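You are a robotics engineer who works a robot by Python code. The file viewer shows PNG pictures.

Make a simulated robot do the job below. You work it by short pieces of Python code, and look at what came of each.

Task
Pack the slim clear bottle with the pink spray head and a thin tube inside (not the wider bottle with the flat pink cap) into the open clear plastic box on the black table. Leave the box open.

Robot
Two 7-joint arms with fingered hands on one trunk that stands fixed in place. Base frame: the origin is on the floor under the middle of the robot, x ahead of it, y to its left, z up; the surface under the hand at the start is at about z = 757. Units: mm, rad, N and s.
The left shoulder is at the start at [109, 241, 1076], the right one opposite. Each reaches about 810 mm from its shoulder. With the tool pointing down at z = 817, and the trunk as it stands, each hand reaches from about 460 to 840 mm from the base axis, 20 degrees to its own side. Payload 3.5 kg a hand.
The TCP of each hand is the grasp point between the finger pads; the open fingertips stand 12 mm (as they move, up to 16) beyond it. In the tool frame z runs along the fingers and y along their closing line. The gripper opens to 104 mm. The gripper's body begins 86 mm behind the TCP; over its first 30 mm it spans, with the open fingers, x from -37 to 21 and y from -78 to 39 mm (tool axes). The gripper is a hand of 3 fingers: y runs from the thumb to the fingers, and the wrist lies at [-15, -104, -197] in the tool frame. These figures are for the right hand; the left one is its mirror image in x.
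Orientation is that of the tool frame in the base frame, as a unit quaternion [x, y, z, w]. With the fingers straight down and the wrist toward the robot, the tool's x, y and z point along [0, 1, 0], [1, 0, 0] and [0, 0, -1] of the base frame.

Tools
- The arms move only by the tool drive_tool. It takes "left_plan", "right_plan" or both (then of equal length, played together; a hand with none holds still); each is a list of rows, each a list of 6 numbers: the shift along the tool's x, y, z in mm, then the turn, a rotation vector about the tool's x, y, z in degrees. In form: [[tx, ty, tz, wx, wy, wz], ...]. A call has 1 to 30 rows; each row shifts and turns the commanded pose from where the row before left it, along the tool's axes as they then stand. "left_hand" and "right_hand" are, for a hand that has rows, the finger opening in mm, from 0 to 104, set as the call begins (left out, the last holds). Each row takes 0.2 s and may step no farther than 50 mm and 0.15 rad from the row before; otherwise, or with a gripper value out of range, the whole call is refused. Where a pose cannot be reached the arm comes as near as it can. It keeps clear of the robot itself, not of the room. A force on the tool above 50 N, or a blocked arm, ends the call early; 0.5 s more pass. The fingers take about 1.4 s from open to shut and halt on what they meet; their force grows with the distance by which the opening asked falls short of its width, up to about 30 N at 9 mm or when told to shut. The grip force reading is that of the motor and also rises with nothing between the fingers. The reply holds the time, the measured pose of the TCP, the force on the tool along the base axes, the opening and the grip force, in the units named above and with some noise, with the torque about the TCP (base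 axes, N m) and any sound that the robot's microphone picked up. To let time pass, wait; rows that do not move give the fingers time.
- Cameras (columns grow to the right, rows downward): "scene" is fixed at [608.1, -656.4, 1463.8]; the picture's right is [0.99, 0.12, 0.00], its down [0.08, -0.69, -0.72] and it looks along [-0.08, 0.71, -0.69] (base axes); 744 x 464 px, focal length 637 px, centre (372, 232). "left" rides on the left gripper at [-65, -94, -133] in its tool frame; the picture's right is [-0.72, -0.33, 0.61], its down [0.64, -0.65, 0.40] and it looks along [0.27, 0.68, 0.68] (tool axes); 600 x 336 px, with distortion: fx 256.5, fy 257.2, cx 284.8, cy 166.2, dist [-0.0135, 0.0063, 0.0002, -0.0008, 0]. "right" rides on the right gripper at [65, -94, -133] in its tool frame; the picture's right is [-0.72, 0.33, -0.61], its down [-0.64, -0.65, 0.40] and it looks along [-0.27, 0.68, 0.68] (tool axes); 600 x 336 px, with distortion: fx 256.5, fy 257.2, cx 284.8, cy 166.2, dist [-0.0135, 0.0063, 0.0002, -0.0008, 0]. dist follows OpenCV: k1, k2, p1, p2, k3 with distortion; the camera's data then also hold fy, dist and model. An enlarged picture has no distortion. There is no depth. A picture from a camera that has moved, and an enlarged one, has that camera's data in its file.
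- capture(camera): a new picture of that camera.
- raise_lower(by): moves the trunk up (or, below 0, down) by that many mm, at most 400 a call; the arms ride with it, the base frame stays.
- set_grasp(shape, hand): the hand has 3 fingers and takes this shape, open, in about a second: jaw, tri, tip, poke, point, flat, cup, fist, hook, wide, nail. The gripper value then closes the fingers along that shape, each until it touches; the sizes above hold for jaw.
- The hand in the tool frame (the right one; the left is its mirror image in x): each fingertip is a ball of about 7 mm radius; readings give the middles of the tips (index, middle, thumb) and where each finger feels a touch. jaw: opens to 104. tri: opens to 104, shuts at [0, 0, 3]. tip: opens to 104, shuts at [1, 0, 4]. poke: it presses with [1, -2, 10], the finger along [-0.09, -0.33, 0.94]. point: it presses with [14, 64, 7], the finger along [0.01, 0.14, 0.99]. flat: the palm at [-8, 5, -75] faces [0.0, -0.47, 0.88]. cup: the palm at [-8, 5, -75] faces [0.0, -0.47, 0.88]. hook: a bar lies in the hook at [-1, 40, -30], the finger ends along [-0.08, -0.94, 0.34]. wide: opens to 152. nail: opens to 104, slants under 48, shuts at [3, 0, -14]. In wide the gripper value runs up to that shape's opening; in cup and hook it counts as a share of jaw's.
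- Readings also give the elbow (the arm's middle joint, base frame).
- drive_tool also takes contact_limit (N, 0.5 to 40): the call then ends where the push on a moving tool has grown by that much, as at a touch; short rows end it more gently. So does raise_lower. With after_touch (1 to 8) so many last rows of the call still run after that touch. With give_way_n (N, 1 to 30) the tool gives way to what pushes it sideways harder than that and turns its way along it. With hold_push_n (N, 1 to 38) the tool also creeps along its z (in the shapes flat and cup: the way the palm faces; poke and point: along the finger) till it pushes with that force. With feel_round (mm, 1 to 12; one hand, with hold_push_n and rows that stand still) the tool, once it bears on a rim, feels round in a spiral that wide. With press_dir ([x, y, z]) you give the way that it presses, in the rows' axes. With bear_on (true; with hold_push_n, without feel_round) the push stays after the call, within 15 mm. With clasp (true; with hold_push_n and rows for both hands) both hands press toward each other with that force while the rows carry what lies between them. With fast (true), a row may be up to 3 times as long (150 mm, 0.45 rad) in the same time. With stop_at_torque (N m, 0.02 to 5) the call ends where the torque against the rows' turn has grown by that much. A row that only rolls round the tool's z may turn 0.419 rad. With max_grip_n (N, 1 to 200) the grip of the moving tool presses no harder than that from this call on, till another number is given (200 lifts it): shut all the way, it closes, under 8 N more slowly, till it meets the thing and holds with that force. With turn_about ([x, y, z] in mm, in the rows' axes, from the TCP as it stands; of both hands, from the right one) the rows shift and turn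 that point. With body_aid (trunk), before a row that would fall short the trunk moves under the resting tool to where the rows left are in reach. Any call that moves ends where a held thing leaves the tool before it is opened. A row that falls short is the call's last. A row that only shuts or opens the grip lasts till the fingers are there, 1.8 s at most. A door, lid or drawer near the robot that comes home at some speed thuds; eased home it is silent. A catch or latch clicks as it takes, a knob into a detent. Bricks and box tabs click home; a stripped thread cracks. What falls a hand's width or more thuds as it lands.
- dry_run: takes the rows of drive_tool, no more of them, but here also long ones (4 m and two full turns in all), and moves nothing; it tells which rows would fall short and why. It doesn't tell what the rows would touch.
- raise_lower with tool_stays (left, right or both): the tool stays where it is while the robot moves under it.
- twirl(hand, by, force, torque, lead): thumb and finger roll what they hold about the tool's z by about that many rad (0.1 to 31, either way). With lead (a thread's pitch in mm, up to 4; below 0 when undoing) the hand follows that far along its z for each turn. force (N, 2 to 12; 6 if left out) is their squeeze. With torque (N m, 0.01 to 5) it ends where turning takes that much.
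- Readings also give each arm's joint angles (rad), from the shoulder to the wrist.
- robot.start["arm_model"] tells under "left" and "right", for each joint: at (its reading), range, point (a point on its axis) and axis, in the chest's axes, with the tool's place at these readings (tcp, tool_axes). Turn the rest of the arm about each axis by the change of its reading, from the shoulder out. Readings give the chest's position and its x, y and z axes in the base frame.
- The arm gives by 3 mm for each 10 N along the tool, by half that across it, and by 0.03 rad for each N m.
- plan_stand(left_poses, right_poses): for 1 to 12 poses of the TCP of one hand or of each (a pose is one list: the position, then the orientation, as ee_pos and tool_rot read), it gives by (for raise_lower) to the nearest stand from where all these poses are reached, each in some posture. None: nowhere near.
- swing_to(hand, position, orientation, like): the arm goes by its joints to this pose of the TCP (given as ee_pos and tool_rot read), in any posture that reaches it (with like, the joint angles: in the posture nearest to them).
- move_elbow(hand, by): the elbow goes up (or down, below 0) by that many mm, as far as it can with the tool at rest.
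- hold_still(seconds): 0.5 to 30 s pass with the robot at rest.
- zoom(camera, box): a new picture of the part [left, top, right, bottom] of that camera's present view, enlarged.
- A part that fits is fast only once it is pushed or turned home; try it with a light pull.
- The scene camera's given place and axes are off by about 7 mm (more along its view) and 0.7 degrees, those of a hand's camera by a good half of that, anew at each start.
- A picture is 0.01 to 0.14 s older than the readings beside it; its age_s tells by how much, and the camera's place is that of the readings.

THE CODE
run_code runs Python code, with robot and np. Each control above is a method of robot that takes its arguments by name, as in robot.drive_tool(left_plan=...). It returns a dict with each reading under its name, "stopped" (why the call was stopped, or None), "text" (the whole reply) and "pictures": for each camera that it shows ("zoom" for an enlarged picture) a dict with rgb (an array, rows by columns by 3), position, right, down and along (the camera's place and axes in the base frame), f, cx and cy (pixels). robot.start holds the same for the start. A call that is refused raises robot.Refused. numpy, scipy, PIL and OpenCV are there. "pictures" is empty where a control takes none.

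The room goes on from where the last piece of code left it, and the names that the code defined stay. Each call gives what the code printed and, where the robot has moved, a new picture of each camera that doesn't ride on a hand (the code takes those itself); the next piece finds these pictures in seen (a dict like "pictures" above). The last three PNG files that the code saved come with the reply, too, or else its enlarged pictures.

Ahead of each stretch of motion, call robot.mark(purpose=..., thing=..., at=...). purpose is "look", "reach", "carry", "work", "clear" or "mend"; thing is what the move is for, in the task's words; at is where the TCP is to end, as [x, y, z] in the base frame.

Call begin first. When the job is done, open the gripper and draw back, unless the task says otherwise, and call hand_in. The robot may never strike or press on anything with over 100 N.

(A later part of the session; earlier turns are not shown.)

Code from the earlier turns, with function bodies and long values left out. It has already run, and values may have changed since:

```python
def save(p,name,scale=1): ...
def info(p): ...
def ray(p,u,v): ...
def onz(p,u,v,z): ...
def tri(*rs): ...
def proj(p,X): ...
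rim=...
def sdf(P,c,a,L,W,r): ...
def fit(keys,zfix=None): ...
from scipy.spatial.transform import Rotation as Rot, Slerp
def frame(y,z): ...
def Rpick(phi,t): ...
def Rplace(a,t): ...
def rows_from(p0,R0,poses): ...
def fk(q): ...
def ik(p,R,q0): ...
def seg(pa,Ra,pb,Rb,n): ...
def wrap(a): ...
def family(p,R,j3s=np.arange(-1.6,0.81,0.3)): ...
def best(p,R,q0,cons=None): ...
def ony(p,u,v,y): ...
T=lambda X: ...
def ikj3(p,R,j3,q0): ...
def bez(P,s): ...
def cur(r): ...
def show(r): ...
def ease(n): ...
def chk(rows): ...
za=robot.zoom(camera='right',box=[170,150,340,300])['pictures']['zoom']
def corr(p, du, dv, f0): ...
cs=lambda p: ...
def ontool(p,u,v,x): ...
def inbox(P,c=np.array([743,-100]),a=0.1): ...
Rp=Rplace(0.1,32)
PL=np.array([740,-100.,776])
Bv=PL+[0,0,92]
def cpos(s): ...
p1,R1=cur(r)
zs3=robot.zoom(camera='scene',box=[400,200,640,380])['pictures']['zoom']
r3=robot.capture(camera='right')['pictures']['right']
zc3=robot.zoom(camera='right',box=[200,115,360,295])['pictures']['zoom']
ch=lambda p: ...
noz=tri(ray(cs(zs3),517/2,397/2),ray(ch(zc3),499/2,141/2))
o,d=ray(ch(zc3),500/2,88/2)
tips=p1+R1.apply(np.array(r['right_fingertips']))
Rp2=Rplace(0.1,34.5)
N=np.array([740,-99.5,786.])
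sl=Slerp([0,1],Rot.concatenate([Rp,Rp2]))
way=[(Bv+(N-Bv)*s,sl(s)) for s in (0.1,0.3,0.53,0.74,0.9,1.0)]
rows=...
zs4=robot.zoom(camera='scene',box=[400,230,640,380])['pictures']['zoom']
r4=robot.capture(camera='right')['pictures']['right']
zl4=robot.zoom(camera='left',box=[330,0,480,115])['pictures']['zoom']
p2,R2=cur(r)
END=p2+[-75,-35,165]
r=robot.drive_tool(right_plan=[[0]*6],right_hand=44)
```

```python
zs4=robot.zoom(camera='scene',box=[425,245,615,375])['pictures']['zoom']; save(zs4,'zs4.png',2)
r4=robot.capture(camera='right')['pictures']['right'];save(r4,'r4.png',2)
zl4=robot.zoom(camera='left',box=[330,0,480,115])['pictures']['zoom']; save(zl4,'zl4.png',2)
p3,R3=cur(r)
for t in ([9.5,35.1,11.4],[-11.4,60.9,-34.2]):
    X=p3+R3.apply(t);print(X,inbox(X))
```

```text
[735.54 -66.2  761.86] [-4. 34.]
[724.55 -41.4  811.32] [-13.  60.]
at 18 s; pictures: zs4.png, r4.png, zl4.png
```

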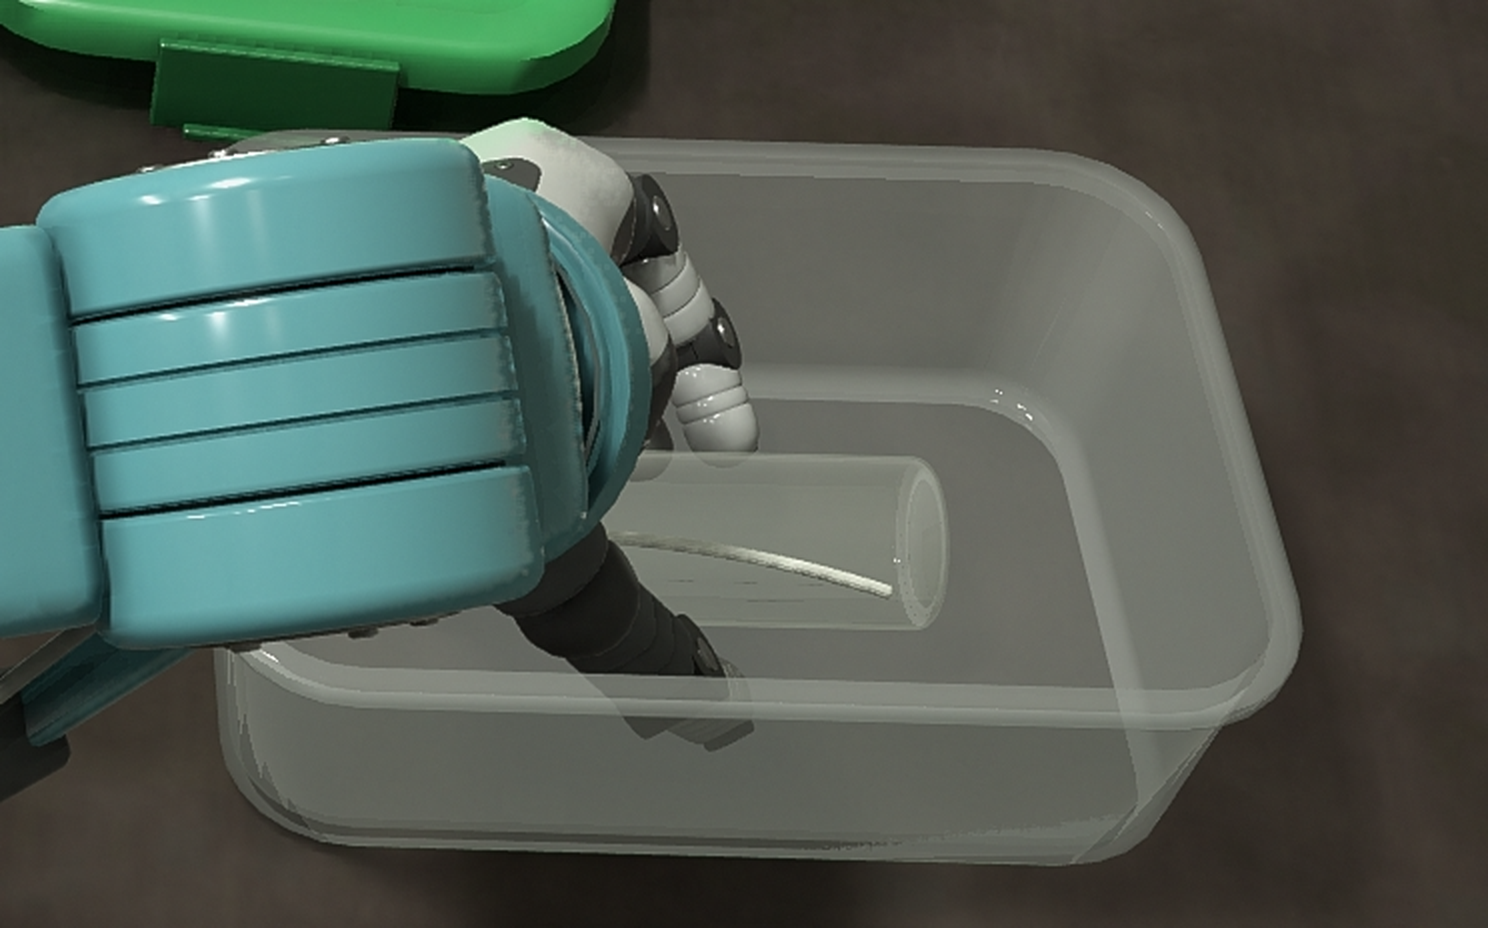

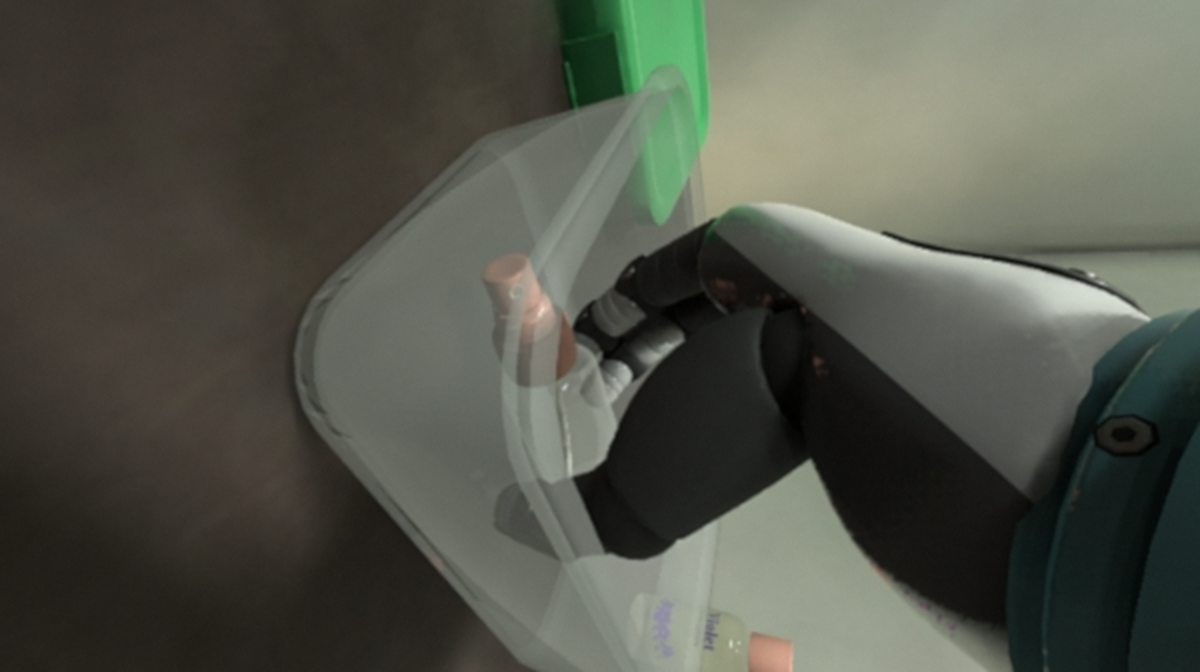

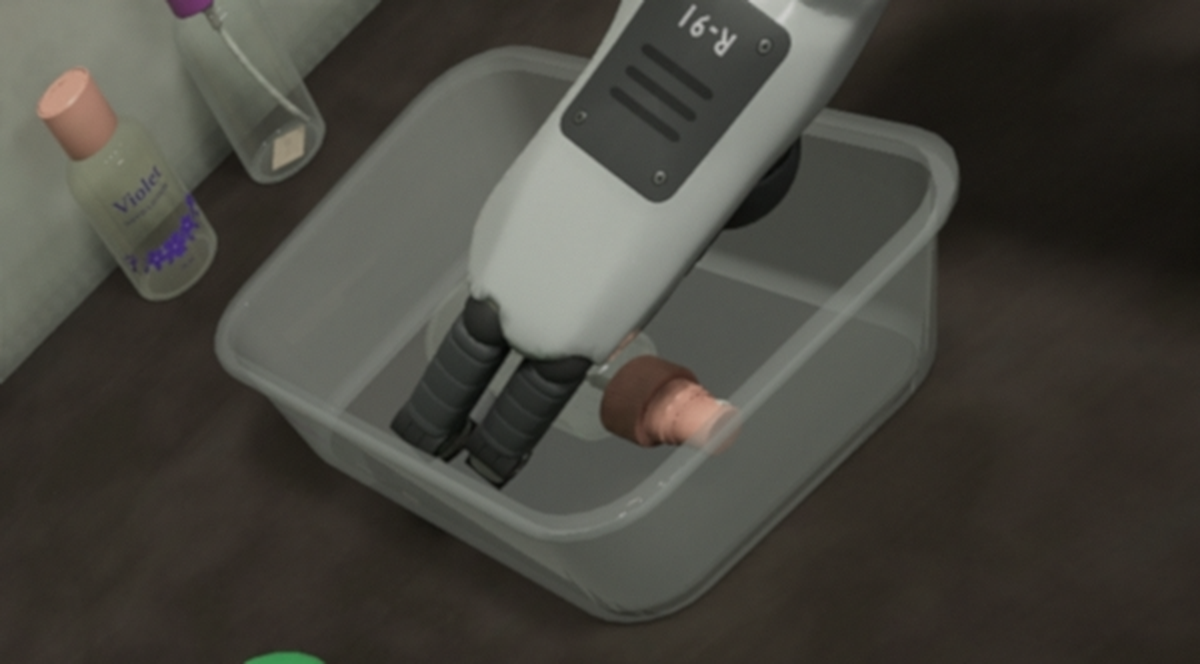

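```python
END=p3+[-75,-35,165]
robot.mark(purpose='clear',thing='slim clear bottle with the pink spray head',at=[float(x) for x in END])
U=p3+[-10,-7,72]
rows=rows_from(p3,Rp2,[(p3+d,Rp2) for d in ([0,-1.5,5],[0,-3,17],[-2,-4.5,35],[-6,-6,55],[-10,-7,72])])
r=robot.drive_tool(right_plan=rows);show(r)
if r['stopped'] is None:
    rows=rows_from(U,Rp2,[(bez([U,U+[-15,-3,55],END],s),Rp2) for s in (0.15,0.38,0.62,0.84,1.0)])
    r=robot.drive_tool(right_plan=rows,right_hand=104);show(r)
zs5=robot.zoom(camera='scene',box=[425,245,615,375])['pictures']['zoom']; save(zs5,'zs5.png',2)
r5=robot.capture(camera='right')['pictures']['right'];save(r5,'r5.png',2)
zl5=robot.zoom(camera='left',box=[330,0,480,115])['pictures']['zoom']; save(zl5,'zl5.png',2)
```

```text
clock: 19.9
right_ee_pos: [728.1, -106.2, 845.4]
right_tool_rot: [-0.047, 0.954, 0.014, 0.295]
right_ft_force: [-0.2, 0.0, -0.2]
right_wrist_torque: [0.01, -0.01, 0.0]
right_finger_gap: 43.4
right_finger_force: 0.0
right_shape: jaw
right_fingertips: [[6.3, 29.9, 3.4], [-10.9, 28.7, 3.5], [-0.2, -29.7, 2.7]]
right_joint angles: [1.267, 0.154, -0.389, 1.011, -2.129, 1.304, 1.553]
right_elbow: [376.9, -276.7, 939.4]
right joints allow a turn about the tool's z of: [1.047, -0.524]
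trunk travel left (down, up): [-175.0, 579.0]
chest position: [90.5, -0.4, 1080.4]
chest axes: [[0.9685, 0.0, -0.2491], [0.0, 1.0, 0.0], [0.2491, 0.0, 0.9685]]
clock: 21.3
right_ee_pos: [663.1, -133.7, 940.4]
right_tool_rot: [-0.047, 0.954, 0.014, 0.296]
right_ft_force: [-0.6, 0.5, -1.3]
right_wrist_torque: [0.04, 0.01, 0.02]
right_finger_gap: 102.1
right_finger_force: 0.0
right_shape: jaw
right_fingertips: [[5.8, 58.5, 3.1], [-11.2, 59.5, 4.2], [0.3, -58.6, 2.1]]
right_joint angles: [1.269, 0.361, -0.433, 1.482, -1.986, 1.504, 1.89]
right_elbow: [363.2, -335.7, 946.7]
right joints allow a turn about the tool's z of: [1.222, -5.934]
trunk travel left (down, up): [-175.0, 579.0]
chest position: [90.4, -0.4, 1080.4]
chest axes: [[0.9685, 0.0, -0.2491], [0.0, 1.0, 0.0], [0.2491, 0.0, 0.9685]]
at 21 s; pictures: scene, zs5.png, r5.png, zl5.png
```

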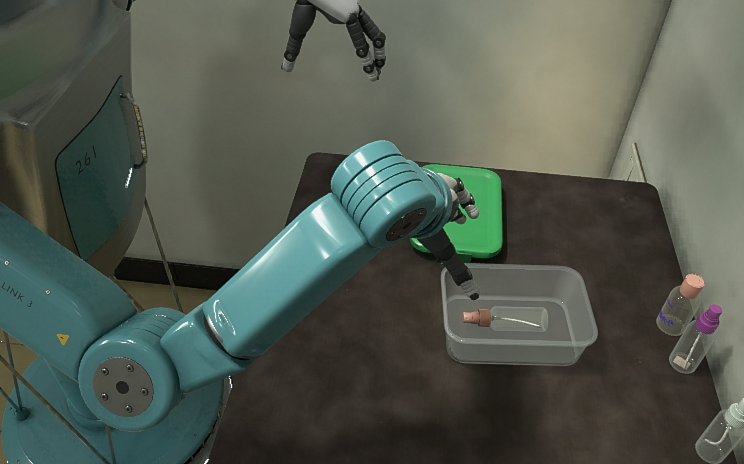

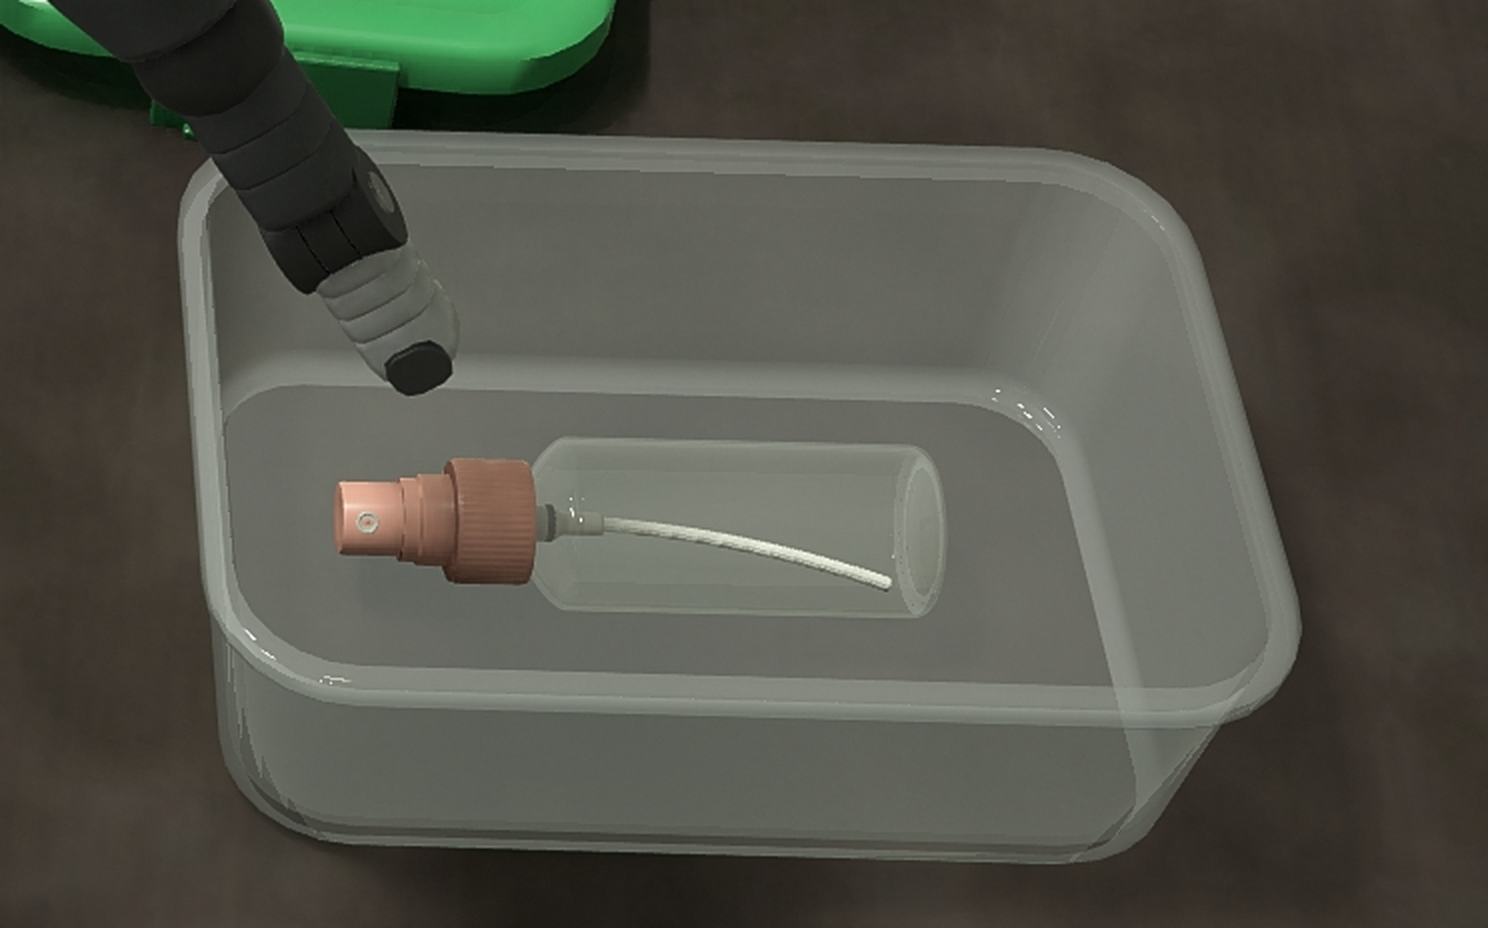

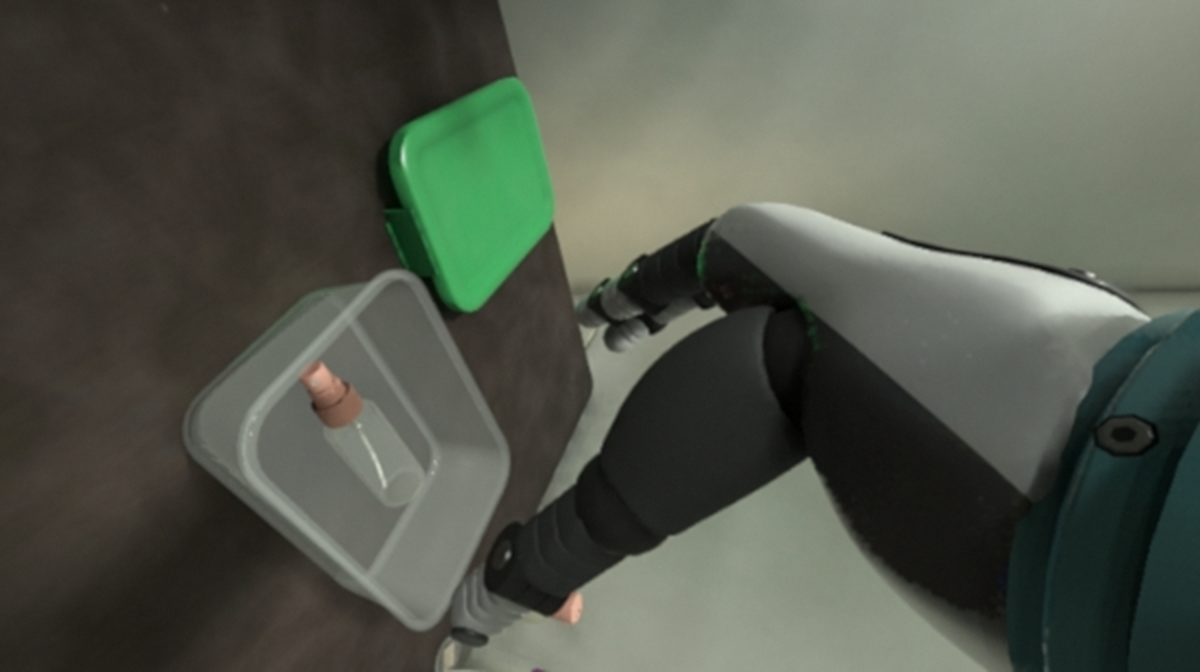

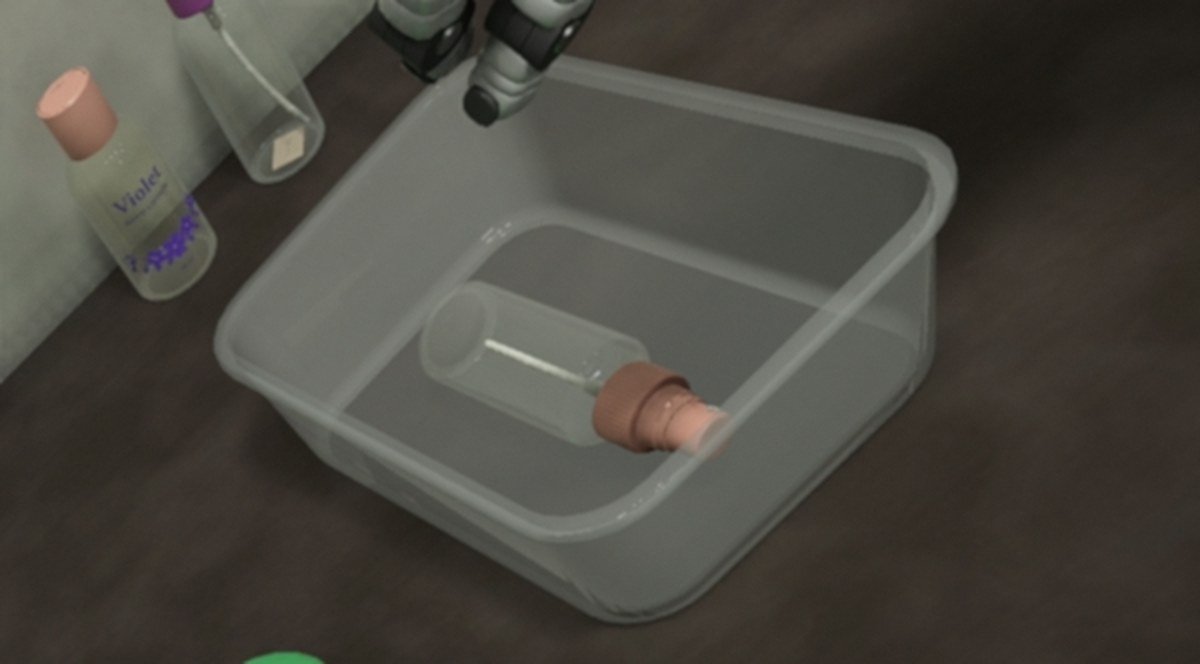

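```python
zs6=robot.zoom(camera='scene',box=[425,245,615,375])['pictures']['zoom']; save(zs6,'zs6.png',1)
def pink(p):
    a=p['rgb'].astype(int);m=(a[...,0]-a[...,1]>30);return np.argwhere(m).mean(0)
print(pink(zs5),pink(zs6))
```

```text
[253.08 220.35] [252.99 220.24]
at 21 s; pictures: zs6.png
```

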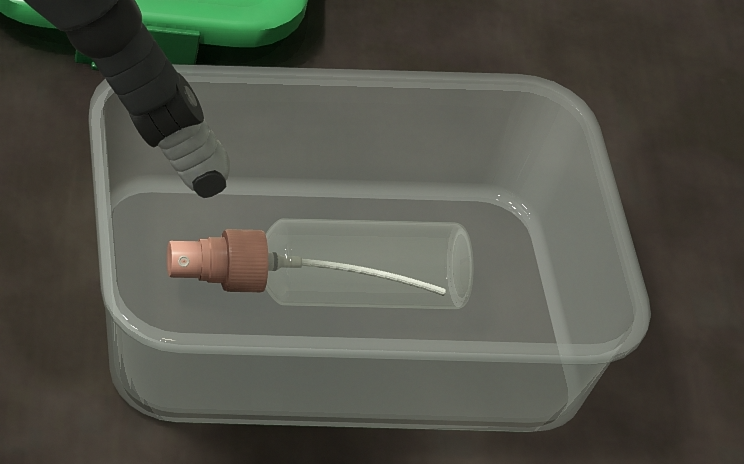

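Request:
hand_in()

```text
Handed in.
```

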